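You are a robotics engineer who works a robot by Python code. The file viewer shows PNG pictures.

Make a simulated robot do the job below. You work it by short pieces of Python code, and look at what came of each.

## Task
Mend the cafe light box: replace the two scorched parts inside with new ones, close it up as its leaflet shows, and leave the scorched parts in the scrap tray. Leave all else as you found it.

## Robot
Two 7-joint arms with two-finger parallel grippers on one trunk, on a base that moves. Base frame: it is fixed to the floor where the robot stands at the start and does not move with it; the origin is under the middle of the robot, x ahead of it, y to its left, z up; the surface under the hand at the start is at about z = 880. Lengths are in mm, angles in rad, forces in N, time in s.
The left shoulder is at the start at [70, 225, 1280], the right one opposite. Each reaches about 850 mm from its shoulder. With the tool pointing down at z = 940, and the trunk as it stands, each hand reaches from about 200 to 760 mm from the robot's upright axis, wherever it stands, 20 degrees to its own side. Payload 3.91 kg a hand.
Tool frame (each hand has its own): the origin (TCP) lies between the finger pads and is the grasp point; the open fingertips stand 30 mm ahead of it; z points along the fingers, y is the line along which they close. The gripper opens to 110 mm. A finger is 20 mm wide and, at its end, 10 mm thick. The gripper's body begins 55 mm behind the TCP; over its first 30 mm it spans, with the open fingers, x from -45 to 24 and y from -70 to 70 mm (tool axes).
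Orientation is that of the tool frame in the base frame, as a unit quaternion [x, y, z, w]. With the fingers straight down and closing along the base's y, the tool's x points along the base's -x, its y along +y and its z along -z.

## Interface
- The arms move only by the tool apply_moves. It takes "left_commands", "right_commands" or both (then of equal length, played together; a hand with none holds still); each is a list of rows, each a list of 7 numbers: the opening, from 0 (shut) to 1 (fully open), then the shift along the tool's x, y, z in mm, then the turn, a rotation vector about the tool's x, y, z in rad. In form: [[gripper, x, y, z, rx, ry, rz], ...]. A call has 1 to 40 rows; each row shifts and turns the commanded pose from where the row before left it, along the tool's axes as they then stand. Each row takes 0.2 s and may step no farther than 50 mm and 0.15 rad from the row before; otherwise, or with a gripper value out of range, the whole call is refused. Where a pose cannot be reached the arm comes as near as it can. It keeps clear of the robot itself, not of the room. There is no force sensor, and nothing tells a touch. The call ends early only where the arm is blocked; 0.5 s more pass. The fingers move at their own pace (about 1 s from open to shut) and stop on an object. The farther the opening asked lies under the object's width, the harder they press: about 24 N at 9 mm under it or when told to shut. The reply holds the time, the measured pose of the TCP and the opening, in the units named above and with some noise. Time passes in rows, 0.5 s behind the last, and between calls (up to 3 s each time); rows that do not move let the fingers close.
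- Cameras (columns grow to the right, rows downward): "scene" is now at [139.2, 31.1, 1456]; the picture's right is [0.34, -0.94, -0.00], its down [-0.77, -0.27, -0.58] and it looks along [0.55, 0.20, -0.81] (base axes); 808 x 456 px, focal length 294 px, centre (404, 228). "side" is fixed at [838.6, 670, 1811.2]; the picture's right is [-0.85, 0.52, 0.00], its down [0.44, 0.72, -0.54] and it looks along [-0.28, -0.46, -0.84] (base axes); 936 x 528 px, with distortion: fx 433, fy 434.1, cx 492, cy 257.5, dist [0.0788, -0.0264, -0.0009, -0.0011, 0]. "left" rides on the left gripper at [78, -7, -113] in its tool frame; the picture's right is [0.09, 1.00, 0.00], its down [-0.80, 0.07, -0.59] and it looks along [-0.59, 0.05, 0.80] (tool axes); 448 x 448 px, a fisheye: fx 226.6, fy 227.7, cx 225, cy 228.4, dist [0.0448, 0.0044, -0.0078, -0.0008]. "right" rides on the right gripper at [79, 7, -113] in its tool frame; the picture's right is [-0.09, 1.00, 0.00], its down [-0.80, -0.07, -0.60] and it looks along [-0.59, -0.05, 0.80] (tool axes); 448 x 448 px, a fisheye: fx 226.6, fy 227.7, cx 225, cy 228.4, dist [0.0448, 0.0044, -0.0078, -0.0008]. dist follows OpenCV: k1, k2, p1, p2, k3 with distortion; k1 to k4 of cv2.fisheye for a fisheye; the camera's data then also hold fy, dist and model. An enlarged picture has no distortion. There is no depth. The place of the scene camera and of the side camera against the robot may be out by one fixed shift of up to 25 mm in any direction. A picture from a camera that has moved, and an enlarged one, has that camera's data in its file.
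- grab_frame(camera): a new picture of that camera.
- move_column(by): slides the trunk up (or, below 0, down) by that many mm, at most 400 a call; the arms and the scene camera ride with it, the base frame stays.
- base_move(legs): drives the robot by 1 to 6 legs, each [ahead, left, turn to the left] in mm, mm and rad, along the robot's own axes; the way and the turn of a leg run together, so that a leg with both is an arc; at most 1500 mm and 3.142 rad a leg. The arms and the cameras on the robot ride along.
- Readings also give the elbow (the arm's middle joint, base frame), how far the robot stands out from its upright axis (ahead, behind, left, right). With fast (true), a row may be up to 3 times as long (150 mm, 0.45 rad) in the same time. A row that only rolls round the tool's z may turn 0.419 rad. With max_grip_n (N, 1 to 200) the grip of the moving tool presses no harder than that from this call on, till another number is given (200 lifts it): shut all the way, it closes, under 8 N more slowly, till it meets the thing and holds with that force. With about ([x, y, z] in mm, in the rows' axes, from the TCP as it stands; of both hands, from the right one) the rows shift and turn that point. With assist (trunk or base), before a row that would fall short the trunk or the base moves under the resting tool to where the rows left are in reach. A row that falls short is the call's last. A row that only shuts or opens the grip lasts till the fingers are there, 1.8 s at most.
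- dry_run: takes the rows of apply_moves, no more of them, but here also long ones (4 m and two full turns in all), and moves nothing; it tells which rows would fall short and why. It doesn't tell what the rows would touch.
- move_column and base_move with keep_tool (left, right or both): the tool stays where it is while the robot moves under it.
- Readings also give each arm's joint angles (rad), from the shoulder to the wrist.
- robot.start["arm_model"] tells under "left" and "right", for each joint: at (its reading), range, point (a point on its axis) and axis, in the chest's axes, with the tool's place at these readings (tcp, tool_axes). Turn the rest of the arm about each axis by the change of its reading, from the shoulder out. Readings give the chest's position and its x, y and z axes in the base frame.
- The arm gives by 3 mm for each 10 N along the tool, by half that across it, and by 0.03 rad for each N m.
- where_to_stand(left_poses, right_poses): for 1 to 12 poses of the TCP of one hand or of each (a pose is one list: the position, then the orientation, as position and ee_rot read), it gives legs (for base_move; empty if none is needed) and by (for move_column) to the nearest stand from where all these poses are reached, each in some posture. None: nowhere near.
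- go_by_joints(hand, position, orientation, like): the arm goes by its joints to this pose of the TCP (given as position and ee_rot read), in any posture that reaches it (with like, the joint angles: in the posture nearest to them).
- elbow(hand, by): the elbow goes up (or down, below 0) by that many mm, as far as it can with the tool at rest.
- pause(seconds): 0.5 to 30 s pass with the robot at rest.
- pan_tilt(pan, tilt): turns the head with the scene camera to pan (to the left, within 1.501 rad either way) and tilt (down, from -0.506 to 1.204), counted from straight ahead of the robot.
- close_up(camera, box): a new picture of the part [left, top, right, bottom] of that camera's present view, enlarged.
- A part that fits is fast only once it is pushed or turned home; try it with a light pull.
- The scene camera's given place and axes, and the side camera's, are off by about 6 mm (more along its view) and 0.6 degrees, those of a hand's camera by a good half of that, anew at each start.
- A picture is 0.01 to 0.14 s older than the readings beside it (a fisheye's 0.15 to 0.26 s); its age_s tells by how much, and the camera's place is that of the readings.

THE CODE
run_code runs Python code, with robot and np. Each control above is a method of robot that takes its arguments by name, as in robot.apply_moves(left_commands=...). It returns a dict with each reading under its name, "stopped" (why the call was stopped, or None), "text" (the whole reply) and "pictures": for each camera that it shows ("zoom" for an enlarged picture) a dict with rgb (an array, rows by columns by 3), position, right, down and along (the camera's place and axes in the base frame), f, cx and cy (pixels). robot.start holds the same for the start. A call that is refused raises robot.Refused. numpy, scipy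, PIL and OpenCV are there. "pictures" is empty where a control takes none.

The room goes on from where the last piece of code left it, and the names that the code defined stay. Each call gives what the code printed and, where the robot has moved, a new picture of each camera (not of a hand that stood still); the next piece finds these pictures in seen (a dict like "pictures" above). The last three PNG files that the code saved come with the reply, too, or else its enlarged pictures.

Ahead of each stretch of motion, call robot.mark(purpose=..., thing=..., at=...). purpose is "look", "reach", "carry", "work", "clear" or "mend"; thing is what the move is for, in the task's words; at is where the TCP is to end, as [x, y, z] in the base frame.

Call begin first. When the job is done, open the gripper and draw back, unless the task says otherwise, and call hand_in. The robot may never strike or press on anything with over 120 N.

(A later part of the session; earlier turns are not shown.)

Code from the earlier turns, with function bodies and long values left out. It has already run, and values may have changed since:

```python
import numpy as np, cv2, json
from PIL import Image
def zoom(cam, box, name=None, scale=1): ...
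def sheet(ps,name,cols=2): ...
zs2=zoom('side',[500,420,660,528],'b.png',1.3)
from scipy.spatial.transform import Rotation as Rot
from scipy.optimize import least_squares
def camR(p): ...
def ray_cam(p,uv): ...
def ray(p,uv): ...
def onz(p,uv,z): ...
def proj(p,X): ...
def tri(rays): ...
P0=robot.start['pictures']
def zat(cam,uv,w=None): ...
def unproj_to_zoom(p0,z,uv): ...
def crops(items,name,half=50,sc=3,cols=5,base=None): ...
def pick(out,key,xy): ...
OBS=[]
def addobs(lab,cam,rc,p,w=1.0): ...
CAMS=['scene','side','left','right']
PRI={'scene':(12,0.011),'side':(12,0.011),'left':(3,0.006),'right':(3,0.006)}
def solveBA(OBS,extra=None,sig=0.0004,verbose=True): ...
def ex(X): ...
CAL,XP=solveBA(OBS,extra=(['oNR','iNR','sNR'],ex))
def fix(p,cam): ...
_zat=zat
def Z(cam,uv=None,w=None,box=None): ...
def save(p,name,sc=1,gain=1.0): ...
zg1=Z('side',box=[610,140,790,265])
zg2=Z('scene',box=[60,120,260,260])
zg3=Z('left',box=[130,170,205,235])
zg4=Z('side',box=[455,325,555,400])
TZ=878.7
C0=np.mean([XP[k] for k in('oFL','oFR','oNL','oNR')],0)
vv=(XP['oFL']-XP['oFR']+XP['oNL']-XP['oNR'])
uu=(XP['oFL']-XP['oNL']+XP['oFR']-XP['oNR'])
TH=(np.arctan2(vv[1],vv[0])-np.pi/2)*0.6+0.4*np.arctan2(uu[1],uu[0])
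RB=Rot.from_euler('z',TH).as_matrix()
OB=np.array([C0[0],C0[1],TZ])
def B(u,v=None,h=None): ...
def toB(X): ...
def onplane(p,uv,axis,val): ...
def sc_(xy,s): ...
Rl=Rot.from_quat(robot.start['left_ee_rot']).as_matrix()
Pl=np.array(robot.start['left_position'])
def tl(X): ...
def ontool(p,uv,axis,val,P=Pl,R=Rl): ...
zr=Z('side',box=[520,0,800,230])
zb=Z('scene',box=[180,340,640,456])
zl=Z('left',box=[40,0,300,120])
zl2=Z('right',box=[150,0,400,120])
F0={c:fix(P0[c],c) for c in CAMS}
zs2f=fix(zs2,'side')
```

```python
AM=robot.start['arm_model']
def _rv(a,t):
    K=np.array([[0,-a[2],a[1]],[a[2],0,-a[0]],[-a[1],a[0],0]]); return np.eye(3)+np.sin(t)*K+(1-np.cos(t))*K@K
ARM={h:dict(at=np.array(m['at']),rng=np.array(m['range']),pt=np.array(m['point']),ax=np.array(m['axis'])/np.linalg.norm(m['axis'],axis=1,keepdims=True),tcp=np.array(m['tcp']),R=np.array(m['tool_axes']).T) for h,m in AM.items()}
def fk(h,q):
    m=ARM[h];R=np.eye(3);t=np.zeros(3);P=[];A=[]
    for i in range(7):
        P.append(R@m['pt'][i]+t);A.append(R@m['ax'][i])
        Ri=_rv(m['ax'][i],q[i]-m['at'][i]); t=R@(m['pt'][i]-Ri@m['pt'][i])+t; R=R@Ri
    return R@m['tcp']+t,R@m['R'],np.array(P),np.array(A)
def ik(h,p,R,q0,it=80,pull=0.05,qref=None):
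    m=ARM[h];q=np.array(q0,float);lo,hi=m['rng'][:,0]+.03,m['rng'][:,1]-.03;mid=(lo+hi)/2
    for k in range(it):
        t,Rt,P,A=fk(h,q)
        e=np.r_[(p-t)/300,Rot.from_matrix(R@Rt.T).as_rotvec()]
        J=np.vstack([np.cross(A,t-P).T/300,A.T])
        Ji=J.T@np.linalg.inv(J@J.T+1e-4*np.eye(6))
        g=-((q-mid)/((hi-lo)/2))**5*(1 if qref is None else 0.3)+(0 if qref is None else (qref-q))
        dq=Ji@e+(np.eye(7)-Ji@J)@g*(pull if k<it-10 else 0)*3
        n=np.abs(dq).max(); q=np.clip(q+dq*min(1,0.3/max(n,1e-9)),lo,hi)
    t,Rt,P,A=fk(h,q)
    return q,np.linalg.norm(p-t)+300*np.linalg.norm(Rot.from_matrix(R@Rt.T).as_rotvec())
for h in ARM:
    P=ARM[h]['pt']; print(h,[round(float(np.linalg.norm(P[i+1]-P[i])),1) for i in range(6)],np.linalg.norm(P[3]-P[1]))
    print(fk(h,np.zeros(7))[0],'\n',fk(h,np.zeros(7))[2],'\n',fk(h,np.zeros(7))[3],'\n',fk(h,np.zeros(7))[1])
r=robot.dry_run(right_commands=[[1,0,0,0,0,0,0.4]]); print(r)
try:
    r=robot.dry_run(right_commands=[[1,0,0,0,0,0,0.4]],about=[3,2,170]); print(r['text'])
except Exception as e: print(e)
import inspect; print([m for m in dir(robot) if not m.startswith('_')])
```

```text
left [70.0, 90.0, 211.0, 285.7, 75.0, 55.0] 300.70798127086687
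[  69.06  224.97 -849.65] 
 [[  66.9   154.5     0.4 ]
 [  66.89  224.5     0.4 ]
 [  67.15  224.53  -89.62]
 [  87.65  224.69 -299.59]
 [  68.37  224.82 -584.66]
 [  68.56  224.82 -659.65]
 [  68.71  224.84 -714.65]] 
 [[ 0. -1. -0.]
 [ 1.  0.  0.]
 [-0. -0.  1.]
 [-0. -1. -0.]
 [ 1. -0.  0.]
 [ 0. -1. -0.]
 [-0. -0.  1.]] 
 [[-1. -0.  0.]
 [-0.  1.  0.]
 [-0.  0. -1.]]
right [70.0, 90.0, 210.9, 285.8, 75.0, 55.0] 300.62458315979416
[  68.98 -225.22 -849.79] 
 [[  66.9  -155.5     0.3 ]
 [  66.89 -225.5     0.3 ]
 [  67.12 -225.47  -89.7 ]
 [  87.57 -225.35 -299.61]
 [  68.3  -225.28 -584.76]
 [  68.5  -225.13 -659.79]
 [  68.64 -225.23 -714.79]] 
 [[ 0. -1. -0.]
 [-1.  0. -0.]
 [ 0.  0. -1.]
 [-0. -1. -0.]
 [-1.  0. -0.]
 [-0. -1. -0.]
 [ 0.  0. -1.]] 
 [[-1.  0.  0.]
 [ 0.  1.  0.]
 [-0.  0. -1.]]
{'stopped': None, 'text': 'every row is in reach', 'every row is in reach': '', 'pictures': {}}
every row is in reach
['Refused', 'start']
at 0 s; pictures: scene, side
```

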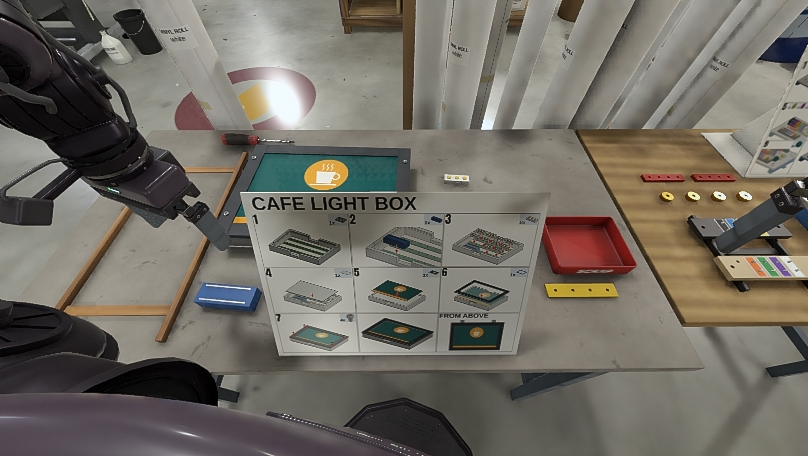

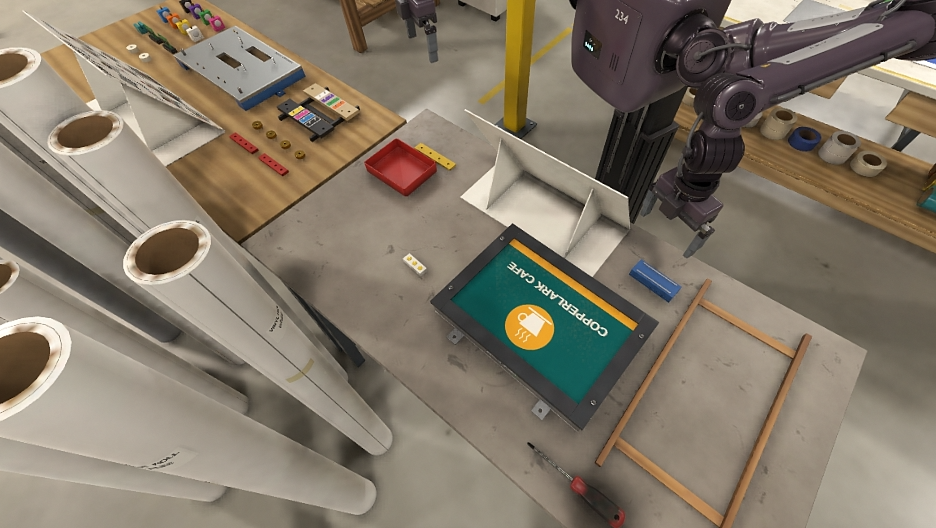

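```python
def Rb(z,x):
    "tool orientation from tool z and (approx) tool x given in box axes -> base frame matrix"
    z=np.array(z,float);z/=np.linalg.norm(z);x=np.array(x,float);x=x-z*(x@z);x/=np.linalg.norm(x)
    return RB@np.stack([x,np.cross(z,x),z],1)
def chest(u,v,hd,zc):
    p=B(u,v,0);p[2]=zc; R=Rot.from_euler('z',TH+hd).as_matrix(); return p+R@[3,1,0],R
def test(h,st,pb,R,q0=None):
    c,Rc=chest(*st)
    if q0 is None: q0=np.array(robot.start[h+'_joint angles'])
    q,e=ik(h,Rc.T@(B(pb)-c),Rc.T@R,q0,it=50)
    P=fk(h,q)[2]@Rc.T+c
    return q,e,toB(P)
DN=(0,0,-1)
for st in [(-480,100,0,1280),(-480,130,-.1,1280),(-470,80,-.1,1250),(-480,160,-.15,1280),(-470,50,-.15,1250)]:
    print(st)
    for nm,h,pb,R in [('pick+','left',(216,251,32),Rb(DN,(0,1,0))),('pick-','left',(216,251,32),Rb(DN,(0,-1,0))),
        ('FL','right',(90,191,229),Rb(DN,(-1,0,0))),('NL','right',(-90,191,229),Rb(DN,(-1,0,0))),('FR','right',(90,-191,229),Rb(DN,(-1,0,0))),('NR','right',(-90,-191,229),Rb(DN,(-1,0,0))),('y4','right',(-214,-609,180),Rb(DN,(-1,0,0))),('y1','right',(-218,-505,180),Rb(DN,(-1,0,0)))]:
        q,e,P=test(h,st,pb,R); print('  ',nm,q,round(e,1),'elbow',P[3].round(),'d',round(np.linalg.norm(P[5]-P[1])))
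```

```text
(-480, 100, 0, 1280)
   pick+ [-1.12  2.54  0.59  1.   -0.67  0.64  1.1 ] 457.1 elbow [-175.  487.  497.] d 587
   pick- [-1.12  2.54  1.4   0.97 -1.44 -0.05  2.97] 595.4 elbow [-177.  480.  511.] d 550
   FL [-1.12  2.54  1.25  1.31 -1.32  0.46  2.91] 476.5 elbow [-176. -280.  508.] d 508
   NL [-1.12  2.54  1.52  1.85 -1.44  0.31  2.97] 276.5 elbow [-178. -279.  513.] d 397
   FR [-0.95  2.54  0.76  1.35 -1.26  0.6   2.24] 25.2 elbow [-195. -284.  539.] d 504
   NR [-0.38  2.26  0.44  2.18 -1.16  0.49  2.57] 0.0 elbow [-322. -352.  578.] d 327
   y4 [ 0.02  2.11 -0.78  1.33 -0.95  0.69  1.33] 0.0 elbow [-399. -390.  543.] d 524
   y1 [ 0.35  2.21 -0.88  1.79 -1.01  0.48  1.54] 0.0 elbow [-456. -375.  561.] d 427
(-480, 130, -0.1, 1280)
   pick+ [-1.12  2.54  0.57  1.01 -0.68  0.64  1.14] 402.4 elbow [-138.  485.  497.] d 584
   pick- [-1.12  2.54  1.39  1.   -1.44 -0.07  2.97] 600.9 elbow [-140.  478.  511.] d 547
   FL [-1.12  2.54  1.27  1.33 -1.31  0.45  2.87] 505.7 elbow [-215. -278.  508.] d 505
   NL [-1.12  2.54  1.52  1.86 -1.43  0.32  2.97] 293.4 elbow [-217. -277.  513.] d 394
   FR [-1.07  2.54  0.88  1.18 -1.34  0.58  2.09] 91.4 elbow [-220. -281.  514.] d 528
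   NR [-0.5   2.32  0.53  2.07 -1.15  0.5   2.46] 0.0 elbow [-338. -324.  578.] d 355
   y4 [-0.4   2.1  -0.41  1.14 -0.95  0.78  1.3 ] 0.0 elbow [-387. -369.  528.] d 555
   y1 [ 0.05  2.15 -0.59  1.65 -1.    0.54  1.51] 0.0 elbow [-450. -358.  556.] d 459
(-470, 80, -0.1, 1250)
   pick+ [-1.12  2.54  0.55  1.02 -0.74  0.68  1.04] 316.2 elbow [-128.  435.  467.] d 581
   pick- [-1.12  2.54  1.36  0.99 -1.44 -0.02  2.97] 539.3 elbow [-130.  428.  481.] d 548
   FL [-1.12  2.54  1.33  1.33 -1.36  0.47  2.96] 563.3 elbow [-206. -328.  480.] d 503
   NL [-1.12  2.54  1.58  1.83 -1.44  0.35  2.97] 346.4 elbow [-207. -327.  484.] d 401
   FR [-1.03  2.54  0.99  1.25 -1.42  0.56  2.18] 110.0 elbow [-214. -329.  494.] d 512
   NR [-0.5   2.37  0.69  2.13 -1.18  0.58  2.62] 0.0 elbow [-323. -361.  562.] d 339
   y4 [-0.08  2.18 -0.56  1.42 -1.    0.69  1.37] 0.0 elbow [-419. -404.  533.] d 504
   y1 [ 0.23  2.23 -0.62  1.86 -1.07  0.52  1.61] 0.0 elbow [-472. -391.  545.] d 409
(-480, 160, -0.15, 1280)
   pick+ [-1.12  2.54  0.57  1.03 -0.69  0.63  1.18] 389.3 elbow [-121.  498.  497.] d 582
   pick- [-1.12  2.54  1.39  1.01 -1.44 -0.09  2.97] 615.2 elbow [-123.  491.  511.] d 545
   FL [-1.12  2.54  1.27  1.34 -1.31  0.45  2.83] 501.1 elbow [-236. -261.  508.] d 504
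   NL [-1.12  2.54  1.5   1.88 -1.42  0.33  2.97] 285.0 elbow [-237. -260.  513.] d 392
   FR [-1.1   2.54  0.88  1.08 -1.35  0.6   2.  ] 130.2 elbow [-237. -264.  506.] d 541
   NR [-0.54  2.34  0.53  2.   -1.14  0.51  2.37] 0.0 elbow [-352. -297.  578.] d 374
   y4 [-0.69  2.16 -0.28  0.96 -0.83  0.93  1.34] 0.0 elbow [-366. -340.  514.] d 585
   y1 [-0.17  2.13 -0.41  1.5  -1.    0.59  1.46] 0.0 elbow [-440. -334.  549.] d 489
(-470, 50, -0.15, 1250)
   pick+ [-1.12  2.54  0.47  1.02 -0.7   0.7   1.01] 248.0 elbow [-111.  389.  466.] d 582
   pick- [-1.12  2.54  1.32  1.   -1.44  0.01  2.97] 524.0 elbow [-113.  381.  480.] d 546
   FL [-1.12  2.54  1.38  1.35 -1.35  0.43  2.97] 623.5 elbow [-227. -370.  481.] d 500
   NL [-1.12  2.54  1.6   1.82 -1.44  0.33  2.97] 411.4 elbow [-228. -370.  484.] d 403
   FR [-1.1   2.54  1.11  1.22 -1.44  0.52  2.22] 176.2 elbow [-228. -372.  481.] d 516
   NR [-0.63  2.47  0.86  2.1  -1.18  0.58  2.7 ] 0.0 elbow [-309. -379.  562.] d 348
   y4 [-0.09  2.19 -0.45  1.54 -1.03  0.63  1.45] 0.0 elbow [-439. -433.  537.] d 480
   y1 [ 0.17  2.22 -0.48  1.95 -1.08  0.49  1.71] 0.0 elbow [-483. -423.  545.] d 388
at 0 s; pictures: none, as the robot has not moved
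```

```python
def ik2(h,p,R,q0,qref=None,w=0.002,marg=0.03):
    m=ARM[h];lo,hi=m['rng'][:,0]+marg,m['rng'][:,1]-marg
    q0=np.clip(np.array(q0,float),lo+1e-6,hi-1e-6)
    if qref is None: qref=q0
    def f(q):
        t,Rt,P,A=fk(h,q); return np.r_[(t-p)/300,Rot.from_matrix(Rt@R.T).as_rotvec(),w*(q-qref)]
    def J(q):
        t,Rt,P,A=fk(h,q); return np.vstack([np.cross(A,t-P).T/300,A.T,w*np.eye(7)])
    s=least_squares(f,q0,J,bounds=(lo,hi),max_nfev=60,xtol=1e-6,ftol=1e-8)
    return s.x,300*np.linalg.norm(s.fun[:6])
rng=np.random.default_rng(0)
def margin(h,q):
    r=ARM[h]['rng']; return float(np.min(np.minimum(q-r[:,0],r[:,1]-q)[:6]))
def allsol(h,st,pb,R,n=30):
    c,Rc=chest(*st); out=[]
    r=ARM[h]['rng']
    for k in range(n):
        q,e=ik2(h,Rc.T@(B(pb)-c),Rc.T@R,rng.uniform(r[:,0],r[:,1]))
        if e<1: out.append((q,toB(fk(h,q)[2]@Rc.T+c)))
    return out
st=(-480,130,-.1,1280)
for nm,h,pb,R in [('pick+','left',(216,251,32),Rb(DN,(0,1,0))),('pick-','left',(216,251,32),Rb(DN,(0,-1,0))),('FL','right',(90,191,229),Rb(DN,(-1,0,0))),('NL','right',(-90,191,229),Rb(DN,(-1,0,0))),('NR','right',(-90,-191,229),Rb(DN,(-1,0,0))),('y1','right',(-218,-505,180),Rb(DN,(-1,0,0)))]:
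    S=allsol(h,st,pb,R); print(nm,len(S))
    for q,P in sorted(S,key=lambda s:-margin(h,s[0]))[:7]: print('   ',q,'m',round(margin(h,q),2),'elbow',P[3].round())
```

```text
pick+ 9
    [ 0.92 -0.05 -0.04  0.66  0.08 -1.59 -1.48] m 0.35 elbow [-140.  306.  237.]
    [ 1.09  0.04 -0.09  0.38 -0.77 -1.43 -0.7 ] m 0.34 elbow [-113.  331.  282.]
    [ 1.1   0.05 -0.1   0.36 -0.78 -1.42 -0.69] m 0.33 elbow [-112.  332.  284.]
    [ 0.94 -0.08 -0.06  0.63  0.32 -1.57 -1.69] m 0.32 elbow [-138.  298.  242.]
    [ 1.16  0.05 -0.16  0.27 -0.84 -1.35 -0.63] m 0.23 elbow [-105.  332.  300.]
    [ 1.18  0.05 -0.18  0.24 -0.85 -1.33 -0.62] m 0.2 elbow [-104.  331.  305.]
    [ 1.27 -0.15  0.24  0.06  0.86 -1.21 -2.23] m 0.03 elbow [-103.  278.  333.]
pick- 14
    [ 0.93 -0.02 -0.01  0.64 -0.25 -1.58  1.95] m 0.38 elbow [-136.  315.  240.]
    [ 1.09  0.04 -0.09  0.38 -0.76 -1.43  2.43] m 0.34 elbow [-113.  331.  281.]
    [ 0.93 -0.07 -0.05  0.65  0.22 -1.58  1.54] m 0.33 elbow [-139.  301.  239.]
    [ 1.1   0.05 -0.1   0.36 -0.78 -1.42  2.45] m 0.33 elbow [-112.  332.  284.]
    [ 1.1   0.05 -0.1   0.35 -0.78 -1.41  2.45] m 0.32 elbow [-111.  332.  285.]
    [ 1.11  0.05 -0.1   0.35 -0.78 -1.41  2.45] m 0.32 elbow [-111.  332.  286.]
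    [ 0.96 -0.09 -0.06  0.59  0.44 -1.55  1.34] m 0.31 elbow [-135.  293.  248.]
FL 0
NL 3
    [ 2.27 -0.11 -1.96  1.69 -1.01  0.64 -2.97] m 0.29 elbow [-199.  -73.  588.]
    [ 2.74 -0.37 -2.4   1.77 -0.03  0.83 -2.45] m 0.03 elbow [-300.    8.  648.]
    [ 2.74 -0.37 -2.4   1.77 -0.03  0.83 -2.45] m 0.03 elbow [-300.    8.  648.]
NR 5
    [-0.65  2.2   0.75  2.05 -1.32  0.43  2.42] m 0.14 elbow [-332. -346.  542.]
    [ 2.42  0.98 -2.3   2.04 -1.39  0.39  2.4 ] m 0.07 elbow [-329. -353.  527.]
    [ 2.36  1.   -2.22  2.03 -1.44  0.37  2.39] m 0.03 elbow [-327. -357.  517.]
    [ 2.36  1.   -2.22  2.03 -1.44  0.37  2.39] m 0.03 elbow [-327. -357.  517.]
    [ 2.36  1.   -2.22  2.03 -1.44  0.37  2.39] m 0.03 elbow [-327. -357.  517.]
y1 14
    [2.33 0.34 2.   1.68 0.76 0.63 2.48] m 0.56 elbow [-240. -238.  586.]
    [ 0.07  2.13 -0.58  1.64 -1.03  0.52  1.5 ] m 0.43 elbow [-453. -360.  552.]
    [ 0.18  2.03 -0.56  1.61 -1.19  0.43  1.42] m 0.27 elbow [-466. -372.  525.]
    [-0.09  2.29 -0.65  1.69 -0.73  0.63  1.65] m 0.27 elbow [-424. -335.  589.]
    [2.7  0.53 2.26 1.74 0.05 0.73 2.09] m 0.27 elbow [-331. -275.  624.]
    [ 0.25  1.97 -0.56  1.59 -1.27  0.38  1.38] m 0.19 elbow [-472. -378.  509.]
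    [-0.2   2.41 -0.72  1.72 -0.49  0.69  1.79] m 0.16 elbow [-397. -315.  609.]
at 0 s; pictures: none, as the robot has not moved
```

```python
a=ray(zr,sc_((693,485),1.6)); b=ray(zr,sc_((590,398),1.6))
for z in(800,850,900,950,1000):
    print(z,a[0]+a[1]*(z-a[0][2])/a[1][2],b[0]+b[1]*(z-b[0][2])/b[1][2])
a=ray(zr,sc_((630,400),1.6)); b=ray(zr,sc_((440,255),1.6))
for z in(1100,1150,1200):
    print('chest',z,a[0]+a[1]*(z-a[0][2])/a[1][2],b[0]+b[1]*(z-b[0][2])/b[1][2])
def best(h,st,pb,R,seeds,free7=True):
    c,Rc=chest(*st); p=Rc.T@(B(pb)-c); Rr=Rc.T@R
    m=ARM[h];lo,hi=m['rng'][:,0].copy(),m['rng'][:,1].copy()
    if free7: lo[6],hi[6]=-7,7
    mid=(lo+hi)/2;hw=(hi-lo)/2
    out=None
    for q0 in seeds:
        def f(q):
            t,Rt,P,A=fk(h,q); return np.r_[(t-p)/300,Rot.from_matrix(Rt@Rr.T).as_rotvec(),0.01*np.exp(-4*np.minimum(q-lo,hi-q))]
        def J(q):
            t,Rt,P,A=fk(h,q); return np.vstack([np.cross(A,t-P).T/300,A.T,np.diag(0.01*np.exp(-4*np.minimum(q-lo,hi-q))*4*np.sign(q-mid))])
        s=least_squares(f,np.clip(q0,lo+.01,hi-.01),J,bounds=(lo,hi),max_nfev=80)
        e=300*np.linalg.norm(s.fun[:6]); mg=margin(h,s.x) if e<2 else -e/100
        if out is None or mg>out[0]: out=(mg,s.x,toB(fk(h,s.x)[2]@Rc.T+c))
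    return out
LOW=np.array([0.9,0.2,0,0.9,0,-1.5,0.]); 
def seedsR(): return [LOW,np.array([1.3,.5,-1.2,1.3,-1.2,-.3,1.]),np.array([2.2,.3,-2,1.6,-1,.6,2.]),np.array([1.3,.3,1.2,1.3,1.2,-.3,0.])]
import time; t0=time.time()
for v0,hd in[(60,0),(130,0),(200,0),(60,.12),(130,.12),(200,.12),(100,.25)]:
    s=f'{v0} {hd}: '
    s+='pick %.2f '%best('left',(-460,v0,hd,1230),(216,251,32),Rb((.12,0,-1),(0,1,0)),[LOW])[0]
    for zc in(1300,1430):
        s+=f'| {zc} '
        for nm,pb in(('FL',(90,191,229)),('NL',(-90,191,229)),('FR',(90,-191,229)),('NR',(-90,-191,229)),('y1',(-218,-505,180)),('y4',(-214,-609,180))):
            s+='%s %.2f '%(nm,best('right',(-460,v0,hd,zc),pb,Rb(DN,(-1,0,0)),seedsR())[0])
    print(s)
print(time.time()-t0)
```

```text
800 [-172.27  -30.1   800.  ] [-171.24 -169.73  800.  ]
850 [-121.18    5.29  850.  ] [-120.2  -127.33  850.  ]
900 [-70.09  40.67 900.  ] [-69.16 -84.93 900.  ]
950 [-18.99  76.06 950.  ] [-18.12 -42.52 950.  ]
1000 [  32.1   111.44 1000.  ] [  32.92   -0.12 1000.  ]
chest 1100 [ 114.1    99.85 1100.  ] [ 124.77  -88.86 1100.  ]
chest 1150 [ 166.65  141.16 1150.  ] [ 176.54  -33.98 1150.  ]
chest 1200 [ 219.19  182.47 1200.  ] [ 228.32   20.91 1200.  ]
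60 0: pick 0.38 | 1300 FL -0.13 NL 0.20 FR 0.23 NR 0.15 y1 0.52 y4 0.43 | 1430 FL -0.16 NL 0.16 FR 0.33 NR 0.27 y1 0.61 y4 0.69 
130 0: pick 0.35 | 1300 FL 0.18 NL 0.40 FR 0.18 NR 0.04 y1 0.40 y4 0.50 | 1430 FL 0.18 NL 0.35 FR 0.31 NR 0.20 y1 0.65 y4 0.70 
200 0: pick 0.26 | 1300 FL 0.35 NL 0.48 FR 0.28 NR 0.18 y1 0.46 y4 0.56 | 1430 FL 0.37 NL 0.45 FR 0.29 NR 0.21 y1 0.71 y4 0.46 
60 0.12: pick 0.34 | 1300 FL 0.14 NL 0.32 FR 0.17 NR 0.00 y1 0.52 y4 0.36 | 1430 FL 0.13 NL 0.29 FR 0.30 NR 0.19 y1 0.51 y4 0.61 
130 0.12: pick 0.23 | 1300 FL 0.35 NL 0.50 FR 0.21 NR 0.20 y1 0.31 y4 0.48 | 1430 FL 0.37 NL 0.45 FR 0.27 NR 0.17 y1 0.56 y4 0.75 
200 0.12: pick 0.09 | 1300 FL 0.34 NL 0.38 FR 0.37 NR 0.32 y1 0.41 y4 0.64 | 1430 FL 0.38 NL 0.43 FR 0.37 NR 0.40 y1 0.68 y4 0.46 
100 0.25: pick 0.06 | 1300 FL 0.34 NL 0.49 FR 0.25 NR 0.09 y1 0.57 y4 0.36 | 1430 FL 0.38 NL 0.45 FR 0.26 NR 0.19 y1 0.69 y4 0.62 
22.78943181037903
at 0 s; pictures: none, as the robot has not moved
```

```python
ST=(-460,150,0.06,1280)
print('pick',best('left',ST,(216,251,32),Rb((.1,0,-1),(0,1,0)),[LOW],False)[:2])
print('pick-',best('left',ST,(216,251,32),Rb((.1,0,-1),(0,-1,0)),[LOW],False)[:2])
for nm,pb in(('FL',(90,191,229)),('NL',(-90,191,229)),('FR',(90,-191,229)),('NR',(-90,-191,229)),('y1',(-218,-505,180)),('y4',(-214,-609,180)),('ho',(20,130,340)),('ho2',(20,50,340))):
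    for zc in(1280,1400):
      for sd in seedsR():
        m,q,P=best('right',ST[:3]+(zc,),pb,Rb(DN,(-1,0,0)),[sd]); 
        if m>0.02: print(nm,zc,round(m,2),q,'elbow',P[3].round(),'j5',P[4].round())
print('post',onplane(F0['side'],(517,130),2,-TZ))
```

```text
pick (0.25546967233810824, array([ 1.02, -0.15, -0.22,  0.49, -0.56, -1.39, -0.83]))
pick- (0.2526519393940096, array([ 1.01, -0.15, -0.21,  0.5 , -0.53, -1.4 ,  2.29]))
FL 1280 0.34 [ 2.13 -0.06 -2.22  1.21 -1.11  0.76  2.89] elbow [-121.  -20.  551.] j5 [ 40. 204. 473.]
FL 1280 0.34 [ 2.13 -0.06 -2.22  1.21 -1.11  0.76  2.89] elbow [-121.  -20.  551.] j5 [ 40. 204. 473.]
FL 1400 0.02 [ 0.62 -0.22 -0.46  1.33  0.24 -1.99  0.34] elbow [-198.   17.  296.] j5 [ 25. 168. 389.]
FL 1400 0.36 [ 1.84 -0.04 -2.17  1.16 -1.1   0.48  2.86] elbow [-88. -23. 590.] j5 [ 56. 201. 485.]
FL 1400 0.36 [ 1.84 -0.04 -2.17  1.16 -1.1   0.48  2.86] elbow [-88. -23. 590.] j5 [ 56. 201. 485.]
NL 1280 0.5 [ 2.34  0.13 -2.02  1.96 -0.96  0.59  3.47] elbow [-156.  -78.  605.] j5 [-129.  178.  481.]
NL 1280 0.5 [ 2.34  0.13 -2.02  1.96 -0.96  0.59  3.47] elbow [-156.  -78.  605.] j5 [-129.  178.  481.]
NL 1400 0.47 [ 1.99  0.08 -2.08  1.9  -1.    0.25  3.42] elbow [-99. -61. 636.] j5 [-108.  186.  492.]
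NL 1400 0.47 [ 1.99  0.08 -2.08  1.9  -1.    0.25  3.42] elbow [-99. -61. 636.] j5 [-108.  186.  492.]
FR 1280 0.11 [ 2.27  0.81 -2.4   1.45 -1.35  0.49  2.12] elbow [-190. -267.  530.] j5 [  71. -161.  485.]
FR 1280 0.11 [ 2.27  0.81 -2.4   1.45 -1.35  0.49  2.12] elbow [-190. -267.  530.] j5 [  71. -161.  485.]
FR 1280 0.21 [ 2.25 -0.19  2.29  1.53  1.03  0.69 -2.8 ] elbow [-140.  -14.  578.] j5 [  45. -207.  477.]
FR 1400 0.25 [ 1.93  0.89 -2.24  1.43 -1.22  0.28  2.15] elbow [-171. -280.  581.] j5 [  79. -174.  491.]
FR 1400 0.25 [ 1.93  0.89 -2.24  1.43 -1.22  0.28  2.15] elbow [-171. -280.  581.] j5 [  79. -174.  491.]
FR 1400 0.21 [ 1.97 -0.2   2.28  1.49  0.97  0.44 -2.8 ] elbow [-101.  -10.  625.] j5 [  60. -202.  487.]
NR 1280 0.27 [ 0.01  2.22 -0.02  2.24 -1.13  0.49  2.41] elbow [-345. -307.  584.] j5 [-116. -167.  485.]
NR 1280 0.11 [ 2.7  -0.29  2.39  2.28  0.62  0.61 -3.34] elbow [-244.   10.  659.] j5 [-132. -182.  481.]
NR 1400 0.04 [ 2.13  1.47 -2.27  2.15 -1.43 -0.03  2.29] elbow [-314. -364.  535.] j5 [ -89. -193.  494.]
NR 1400 0.04 [ 2.13  1.47 -2.27  2.15 -1.43 -0.03  2.29] elbow [-314. -364.  535.] j5 [ -89. -193.  494.]
NR 1400 0.16 [ 2.27 -0.25  2.4   2.22  0.7   0.22 -3.29] elbow [-146.    4.  700.] j5 [-106. -189.  492.]
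y1 1280 0.35 [ 0.44  2.22 -1.09  1.62 -0.99  0.55  1.37] elbow [-425. -323.  556.] j5 [-210. -467.  434.]
y1 1280 0.35 [ 0.44  2.22 -1.09  1.62 -0.99  0.55  1.37] elbow [-425. -323.  556.] j5 [-210. -467.  434.]
y1 1400 0.04 [ 0.1   0.34  1.26  1.61  0.   -1.97 -1.22] elbow [-334. -186.  248.] j5 [-242. -440.  341.]
y1 1400 0.56 [ 0.37  2.   -1.24  1.56 -0.74  0.41  1.46] elbow [-393. -352.  624.] j5 [-215. -475.  439.]
y1 1400 0.57 [ 0.4   2.   -1.26  1.56 -0.76  0.4   1.44] elbow [-396. -353.  622.] j5 [-214. -476.  439.]
y1 1400 0.04 [ 0.1   0.34  1.26  1.61  0.   -1.97 -1.22] elbow [-334. -186.  248.] j5 [-242. -440.  341.]
y4 1280 0.49 [-0.02  2.07 -0.97  1.12 -0.82  0.86  1.26] elbow [-347. -339.  532.] j5 [-197. -555.  419.]
y4 1280 0.49 [-0.02  2.07 -0.97  1.12 -0.82  0.86  1.26] elbow [-347. -339.  532.] j5 [-197. -555.  419.]
y4 1400 0.2 [ 0.19  0.68  1.27  1.11  0.   -1.81 -1.28] elbow [-317. -269.  305.] j5 [-235. -539.  352.]
y4 1400 0.74 [-0.16  1.83 -0.89  1.02 -0.68  0.71  1.32] elbow [-337. -362.  581.] j5 [-202. -561.  427.]
y4 1400 0.67 [-0.07  1.79 -0.9   0.99 -0.8   0.68  1.23] elbow [-343. -364.  572.] j5 [-198. -565.  429.]
y4 1400 0.2 [ 0.19  0.68  1.27  1.11 -0.   -1.81 -1.28] elbow [-316. -269.  305.] j5 [-235. -539.  352.]
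ho 1280 0.35 [ 2.52  0.17 -2.22  1.61 -1.11  0.92  2.98] elbow [-192.  -93.  638.] j5 [-39. 140. 576.]
ho 1280 0.35 [ 2.52  0.17 -2.22  1.61 -1.11  0.92  2.98] elbow [-192.  -93.  638.] j5 [-39. 140. 576.]
ho 1400 0.39 [ 2.24  0.23 -2.17  1.7  -1.06  0.59  3.06] elbow [-135. -107.  697.] j5 [-22. 133. 592.]
ho 1400 0.39 [ 2.24  0.23 -2.17  1.7  -1.06  0.59  3.06] elbow [-135. -107.  697.] j5 [-22. 133. 592.]
ho2 1280 0.28 [ 2.57  0.37 -2.28  1.73 -1.18  0.86  2.82] elbow [-206. -153.  635.] j5 [-34.  68. 579.]
ho2 1280 0.28 [ 2.57  0.37 -2.28  1.73 -1.18  0.86  2.82] elbow [-206. -153.  635.] j5 [-34.  68. 579.]
ho2 1400 0.34 [ 2.27  0.45 -2.22  1.83 -1.12  0.53  2.92] elbow [-152. -174.  692.] j5 [-17.  58. 595.]
ho2 1400 0.34 [ 2.27  0.45 -2.22  1.83 -1.12  0.53  2.92] elbow [-152. -174.  692.] j5 [-17.  58. 595.]
post [-1284.7  -1062.27  -878.7 ]
at 0 s; pictures: none, as the robot has not moved
```

```python
def leg_between(a,b):
    th=b[2]-a[2]; d=_rv(np.array([0,0,1.]),-a[2])[:2,:2]@(np.array(b[:2])-a[:2])
    if abs(th)<1e-6: return [float(d[0]),float(d[1]),0.0]
    V=np.array([[np.sin(th),-(1-np.cos(th))],[1-np.cos(th),np.sin(th)]])/th
    s=np.linalg.solve(V,d); return [float(s[0]),float(s[1]),float(th)]
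def along_leg(a,l,s):
    th=l[2]*s
    V=np.eye(2) if abs(th)<1e-9 else np.array([[np.sin(th),-(1-np.cos(th))],[1-np.cos(th),np.sin(th)]])/th
    return np.r_[np.array(a[:2])+_rv(np.array([0,0,1.]),a[2])[:2,:2]@V@(np.array(l[:2])*s),a[2]+th]
def stand(u,v,hd): p=B(u,v,0); return np.array([p[0],p[1],TH+hd])
a0=np.array(robot.start['robot x, y, heading']); a2=stand(-460,150,0.06); a1=stand(-505,-70,-0.06)
for path in([a0,a2],[a0,a1,a2]):
    mn=1e9
    for a,b in zip(path[:-1],path[1:]):
        l=leg_between(a,b)
        for s in np.linspace(0,1,41):
            c=along_leg(a,l,s); Rz=_rv(np.array([0,0,1.]),c[2])
            for f in([431,-250,0],[431,-390,0]):
                p=toB(np.r_[c[:2],0]+Rz@f)[:2]
                A_,B_=np.array([-211.5,22.4]),np.array([-194.2,-396.6]); t=np.clip((p-A_)@(B_-A_)/((B_-A_)@(B_-A_)),0,1)
                mn=min(mn,np.linalg.norm(p-A_-t*(B_-A_)))
    print([leg_between(a,b) for a,b in zip(path[:-1],path[1:])],mn)
```

```text
[[116.52618626885143, 366.76372562587574, 0.36089093930335364]] 27.06853807245073
[[89.24200590676827, 146.92062014954922, 0.24089093930335365], [45.02701134430617, 220.1320554610523, 0.12]] 53.228509731285435
at 0 s; pictures: none, as the robot has not moved
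```

```python
STATE=dict(robot.start)
def upd(r,verbose=True):
    for k,v in r.items():
        if k not in('pictures',): STATE[k]=v
    if r.get('stopped'): print('STOPPED:',r['stopped'])
    return r
def pose(h): return np.array(STATE[h+'_position'],float),Rot.from_quat(STATE[h+'_ee_rot']).as_matrix()
def show(hs=('left','right')):
    for h in hs:
        p,R=pose(h); Rr=RB.T@R
        print(h,'tcp',toB(p),'z',Rr[:,2].round(3),'x',Rr[:,0].round(3),'gap',STATE[h+'_finger_gap'],'q',np.array(STATE[h+'_joint angles']),'elbow',toB(STATE[h+'_elbow']).round())
    b=STATE['robot x, y, heading']; print('base',toB([b[0],b[1],0])[:2],round(b[2]-TH,3),'chest',STATE['chest position'],'t',STATE['clock'])
robot.mark(purpose='reach',thing='screwdriver',at=[float(x) for x in B(216,251,32)])
r=upd(robot.base_move(legs=[leg_between(a0,a1),leg_between(a1,a2)]))
print(r['text']); show()
```

```text
clock: 3.4
left_position: [154.9, 860.7, 1109.9]
left_ee_rot: [-0.179, 0.984, -0.002, -0.001]
left_finger_gap: 110.0
left_joint angles: [0.557, 2.262, -0.525, 2.388, -1.218, 0.485, 2.108]
left_elbow: [-125.7, 810.1, 1446.0]
right_position: [573.2, 238.5, 1175.5]
right_ee_rot: [-0.179, 0.984, -0.001, -0.002]
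right_finger_gap: 110.0
right_joint angles: [-0.356, 2.375, 0.461, 1.909, -1.25, 0.681, 2.358]
right_elbow: [353.3, 38.3, 1484.2]
trunk travel left (down, up): [-775.0, 165.0]
robot x, y, heading: [45.4, 379.2, 0.359]
stands out: [496.0, 265.0, 543.0, 505.0]
chest position: [49.6, 383.4, 1279.9]
chest axes: [[0.9361, 0.3518, -0.0029], [-0.3518, 0.9361, -0.0018], [0.0021, 0.0027, 1.0]]
head pan, tilt: [0.342, 0.946]
left tcp [-212.99  576.74  231.2 ] z [-0. -0. -1.] x [-1.   -0.06  0.  ] gap 110.0 q [ 0.56  2.26 -0.53  2.39 -1.22  0.48  2.11] elbow [-496.  612.  567.]
right tcp [  -0.04 -142.12  296.8 ] z [-0. -0. -1.] x [-1.   -0.06  0.  ] gap 110.0 q [-0.36  2.38  0.46  1.91 -1.25  0.68  2.36] elbow [-270. -267.  605.]
base [-461.56  150.07] 0.055 chest [49.6, 383.4, 1279.9] t 3.4
at 3 s; pictures: scene, right, left, side
```

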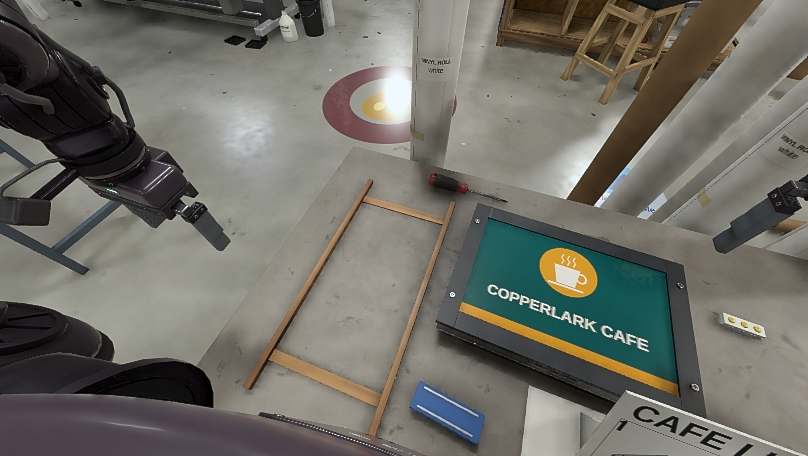

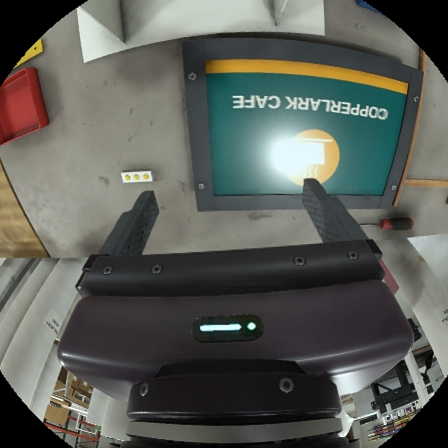

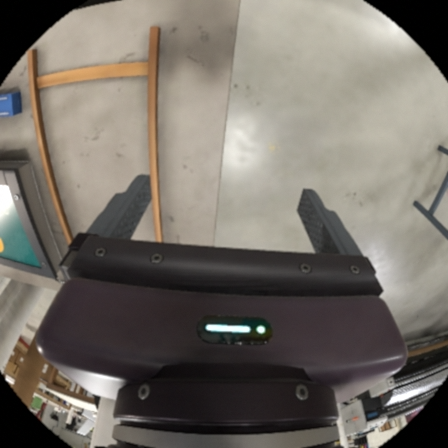

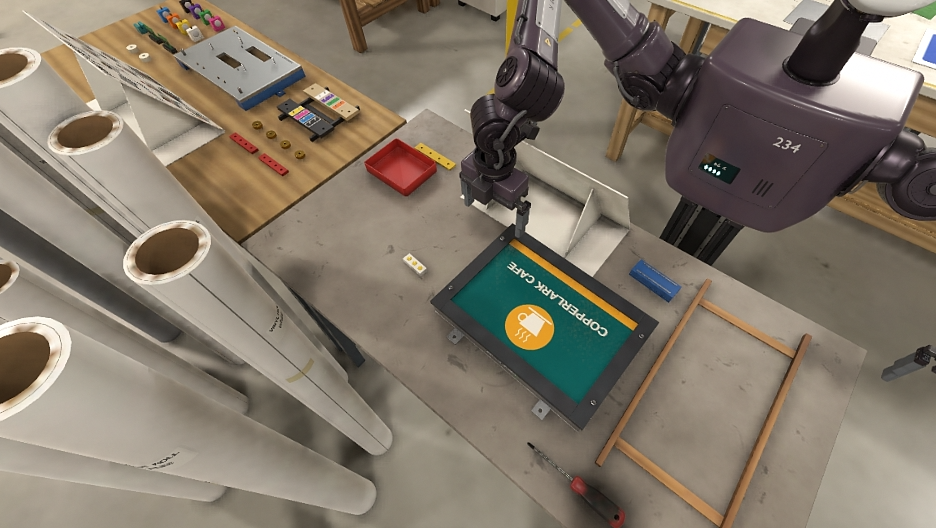

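```python
P1={c:seen[c] for c in seen}
F1={c:fix(P1[c],c) for c in P1}
print('roll',toB(tri([ray(F0['scene'],(176,36)),ray(F1['scene'],(436,64))])[0]), 'tape',toB(tri([ray(F0['scene'],(205,105)),ray(F1['scene'],(418,136))])[0]))
def items_for(cam,labs,F): return [(l,cam,tuple(proj(F[cam],XP[l])[0])) for l in labs]
oA=crops(items_for('right',['sFL','sFR','sNL','sNR','oFR','oNR','oNL','iFR','iNR','iNL','led','ledR'],F1)+items_for('left',['r1NL','r2NL','sNL'],F1),'a.png',base=P1)
oB_=crops(items_for('scene',['sFL','sFR','sNL','sNR','oFL','oFR','oNL','iFL','iNL','led','tip','bNL','r2NL','r1FL','lTL'],F1),'b.png',base=P1)
zsd=Z('scene',(468,188),110); save(zsd,'c.png',1.6,1.3)
```

```text
roll [319.01 385.99 243.39] tape [313.33 415.21  55.75]
at 3 s; pictures: a.png, b.png, c.png
```

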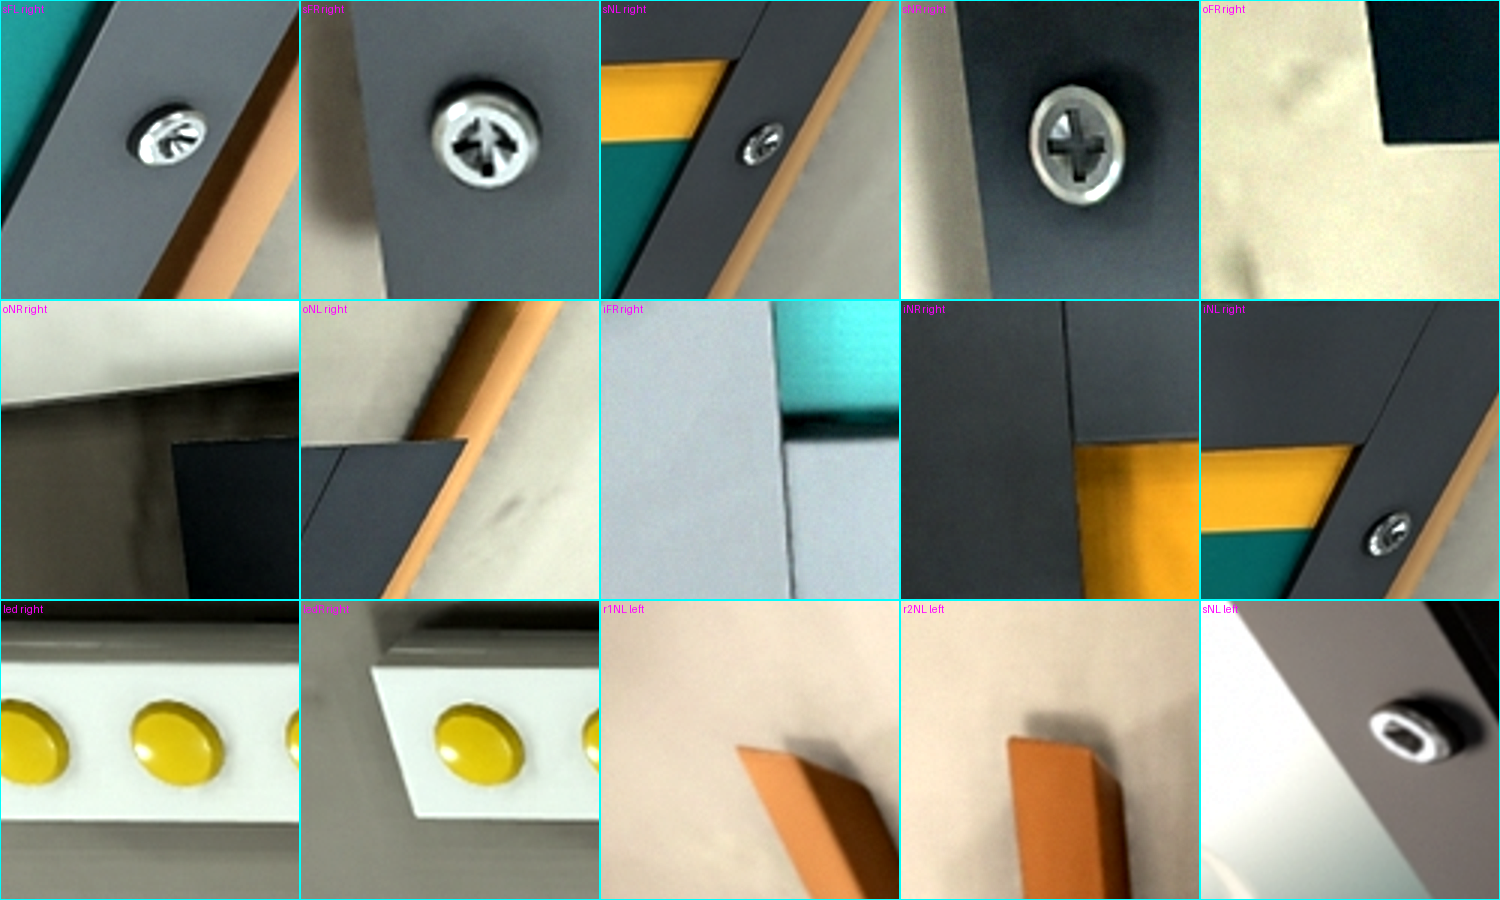

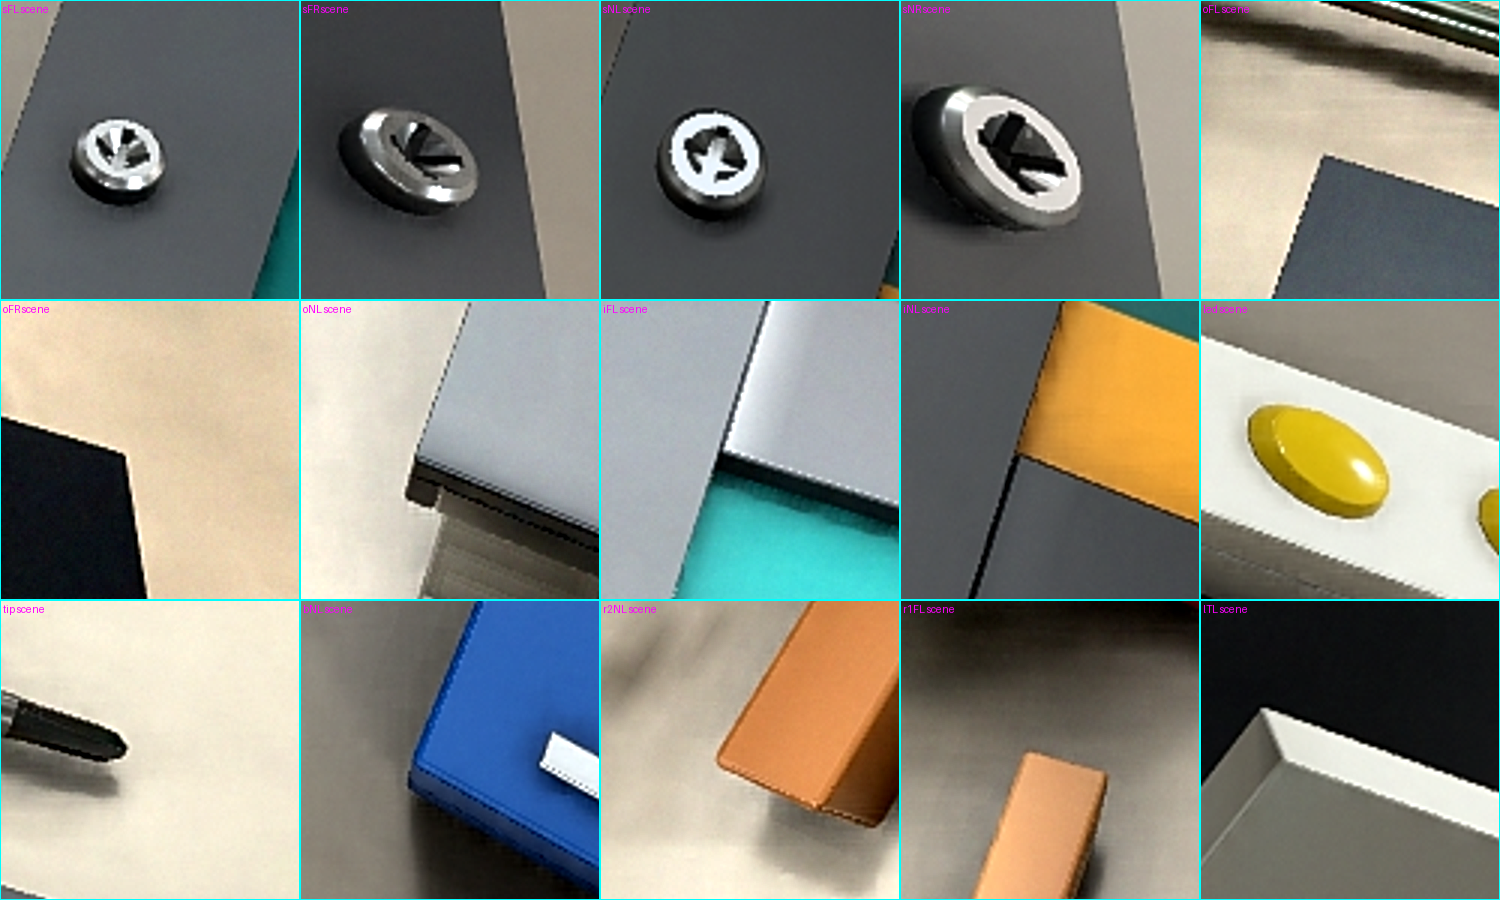

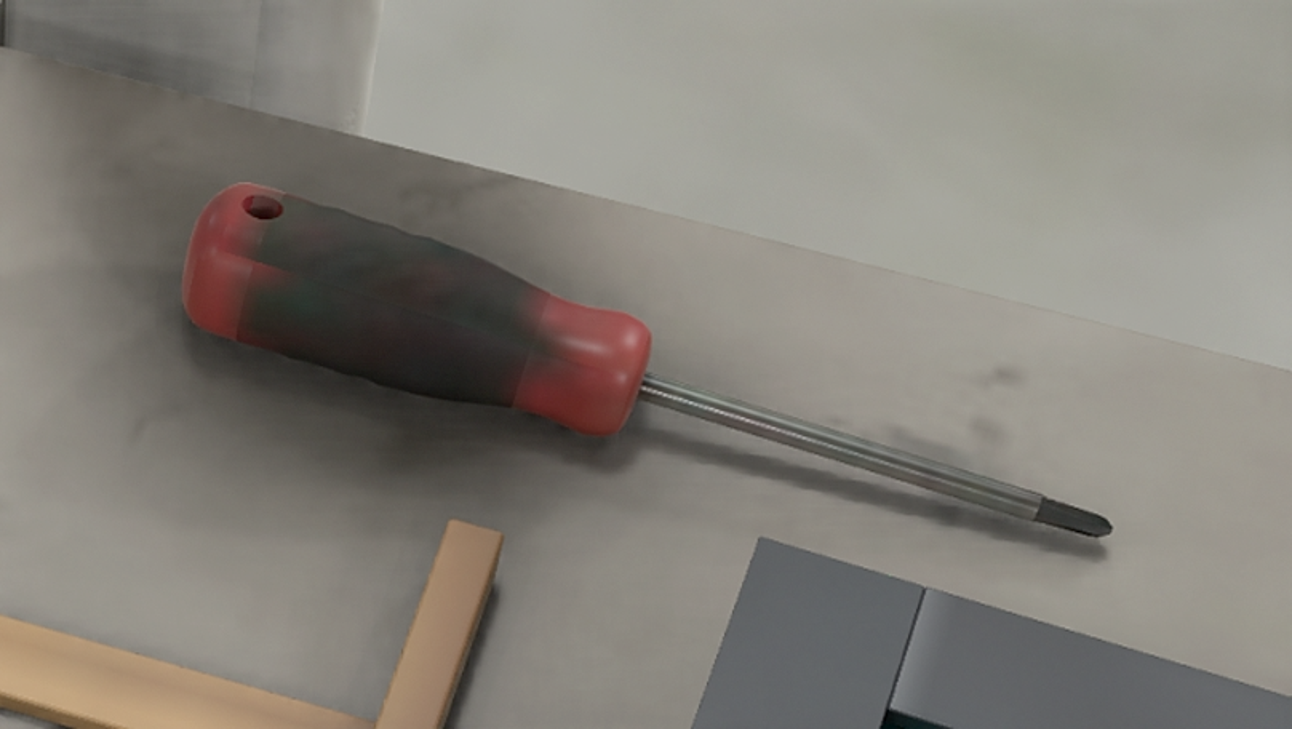

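```python
R1={'sFL':('sFL',175,137),'sFR':('sFR',487,143),'sNL':('sNL',766,144),'sNR':('sNR',1076,145),'oFR':('oFR',1384,144),'oNR':('oNR',171,443),'oNL':('oNL',468,439),'iFR':('iFR',783,440),'iNR':('iNR',1073,444),'iNL':('iNL',1364,444),'led':('led',176,745),'ledR':('ledR',477,746)}
L1={'r1NL':('r1NL',795,753),'r1NR':('r1NL',737,746),'r2NL':('r2NL',1090,746),'r2NR':('r2NL',1008,737),'sNL':('sNL',1405,735)}
C1={'sFL':('sFL',120,152),'sFR':('sFR',422,155),'sNL':('sNL',713,155),'sNR':('sNR',1020,152),'oFL':('oFL',1323,155),'oFR':('oFR',126,454),'oNL':('oNL',415,456),'iFL':('iFL',722,450),'iNL':('iNL',1018,454),'led':('led',1324,457),'tip':('tip',127,748),'bNL':('bNL',412,761),'r2NL':('r2NL',717,763),'r2NR':('r2NL',818,806),'r1FL':('r1FL',1027,752),'r1FR':('r1FL',1107,773),'lTL':('lTL',1283,758)}
for D,o,cam in((R1,oA,'right'),(L1,oA,'left'),(C1,oB_,'scene')):
    for lab,(t,x,y) in D.items(): addobs(lab,cam,pick(o,(t,cam),(x,y)),P1[cam])
def solveBA2(OBS,X0,extra=None,sig=0.0004,verbose=True,psig=(0.5,0.0015)):
    labs=sorted({o[0] for o in OBS if o[0] in X0})
    ob=[o for o in OBS if o[0] in labs]
    keys=sorted({(o[1],)+tuple(o[3].round(2)) for o in ob if o[1]!='side'}); kid={k:i for i,k in enumerate(keys)}
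    li=np.array([labs.index(o[0]) for o in ob]); ci=np.array([CAMS.index(o[1]) for o in ob]); pi_=np.array([kid.get((o[1],)+tuple(o[3].round(2)),len(keys)) for o in ob])
    RC=np.array([o[2] for o in ob]);PO=np.array([o[3] for o in ob]);RR=np.array([o[4] for o in ob]);W=np.array([o[5] for o in ob])
    n=len(labs);m=len(keys)
    def res(x):
        c=x[:24].reshape(4,6);X=x[24:24+3*n].reshape(n,3);pp=np.vstack([x[24+3*n:].reshape(m,6),np.zeros(6)])
        d=c[ci]+pp[pi_]
        v=np.einsum('nji,nj->ni',RR,X[li]-PO)-d[:,:3]
        v=Rot.from_rotvec(-d[:,3:]).apply(v); v/=np.linalg.norm(v,axis=1,keepdims=True)
        r=[((v-RC)/sig*W[:,None]).ravel()]
        for i,cn in enumerate(CAMS): r+=[c[i,:3]/PRI[cn][0],c[i,3:]/PRI[cn][1]]
        r+=[(pp[:m,:3]/psig[0]).ravel(),(pp[:m,3:]/psig[1]).ravel()]
        if extra: r+=[np.array(extra({l:X[i] for i,l in enumerate(labs)}))]
        return np.concatenate(r)
    x0=np.r_[np.concatenate([np.r_[CAL[c][0],Rot.from_matrix(CAL[c][1]).as_rotvec()] for c in CAMS]),np.array([X0[l] for l in labs]).ravel(),np.zeros(6*m)]
    s=least_squares(res,x0,loss='soft_l1',f_scale=2.5,x_scale=np.r_[np.tile([1,1,1,.002,.002,.002],4),np.ones(3*n),np.tile([1,1,1,.002,.002,.002],m)],max_nfev=60)
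    x=s.x;C={c:(x[6*i:6*i+3],Rot.from_rotvec(x[6*i+3:6*i+6]).as_matrix()) for i,c in enumerate(CAMS)}
    X={l:x[24+3*i:27+3*i] for i,l in enumerate(labs)}
    if verbose:
        for c in CAMS: print(c,C[c][0],Rot.from_matrix(C[c][1]).as_rotvec()*57.3)
        for i,o in enumerate(ob):
            e=np.linalg.norm(s.fun[3*i:3*i+3])
            if e>2.5: print('res',o[0],o[1],round(e,1))
        for k,p in zip(keys,x[24+3*n:].reshape(m,6)): print(k[0],p[:3],p[3:]*1000)
    return C,X
CAL,XP=solveBA2(OBS,XP,ex)
def setbox():
    global TZ,TH,RB,OB
    C0=np.mean([XP[k] for k in('oFL','oFR','oNL','oNR')],0); TZ=C0[2]-55.7
    vv=(XP['oFL']-XP['oFR']+XP['oNL']-XP['oNR']); uu=(XP['oFL']-XP['oNL']+XP['oFR']-XP['oNR'])
    TH=(np.arctan2(vv[1],vv[0])-np.pi/2)*0.6+0.4*np.arctan2(uu[1],uu[0])
    RB=Rot.from_euler('z',TH).as_matrix(); OB=np.array([C0[0],C0[1],TZ]); print('box',OB,np.degrees(TH))
setbox()
for k in('sFL','sFR','sNL','sNR','oFL','oNR','tip','y1','y4','led','bNL'): print(k,toB(XP[k]))
zsd=Z('scene',(468,188),110); zs2f=fix(zs2,'side')
for nm,a,b in(('tip',(1112,529),(271,151)),('bit',(1039,508),(316,187)),('shaft',(643,387),(561,385)),('hole',(263,207),(838,612)),('end',(186,262),(872,650))):
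    X,e=tri([ray(zsd,sc_(a,1.6)),ray(zs2f,sc_(b,1.3))]); print(nm,toB(X),e)
```

```text
scene [-0.86  7.88 17.01] [-0.1   0.08 -0.14]
side [-1.43 16.58  5.88] [ 0.16 -0.12 -0.19]
left [ 1.8  -0.3  -0.92] [-0.13 -0.1  -0.58]
right [-4.03  0.04 -1.56] [-0.12  0.08 -0.16]
left [-0.19  0.2  -0.32] [-0.35 -1.21 -1.29]
left [ 0.24 -0.2   0.29] [0.21 1.09 0.71]
right [0.02 0.03 0.12] [ 0.04  0.11 -1.36]
right [-0.12 -0.03 -0.16] [-0.17 -0.03  1.16]
scene [ 0.07  0.11 -0.28] [-0.28  0.08 -0.13]
scene [-0.07 -0.1   0.31] [ 0.24 -0.05  0.08]
box [530.64 375.07 876.02] 17.620550447539447
sFL [ 90.25 192.43  59.27]
sFR [  90.5  -192.3    59.36]
sNL [-90.4  192.38  59.48]
sNR [ -90.34 -192.52   59.56]
oFL [144.29 204.95  55.69]
oNR [-144.51 -204.88   55.7 ]
tip [221.44 137.65   5.27]
y1 [-219.95 -507.49    5.48]
y4 [-215.5  -612.75    5.48]
led [  84.26 -327.4    14.33]
bNL [-277.68  199.09   25.18]
tip [221.38 137.57   4.96] [0.05263964706757675, 0.05263964706739765]
bit [220.55 153.61   5.63] [0.5535938216120186, 0.5535938216121333]
shaft [217.05 240.05  10.39] [0.39322758853299267, 0.39322758853300455]
hole [216.93 328.37  30.38] [0.05121315957860875, 0.05121315957821828]
end [214.5  343.57   9.94] [0.18373967522226434, 0.1837396752223265]
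at 3 s; pictures: 136_zoom.png
```

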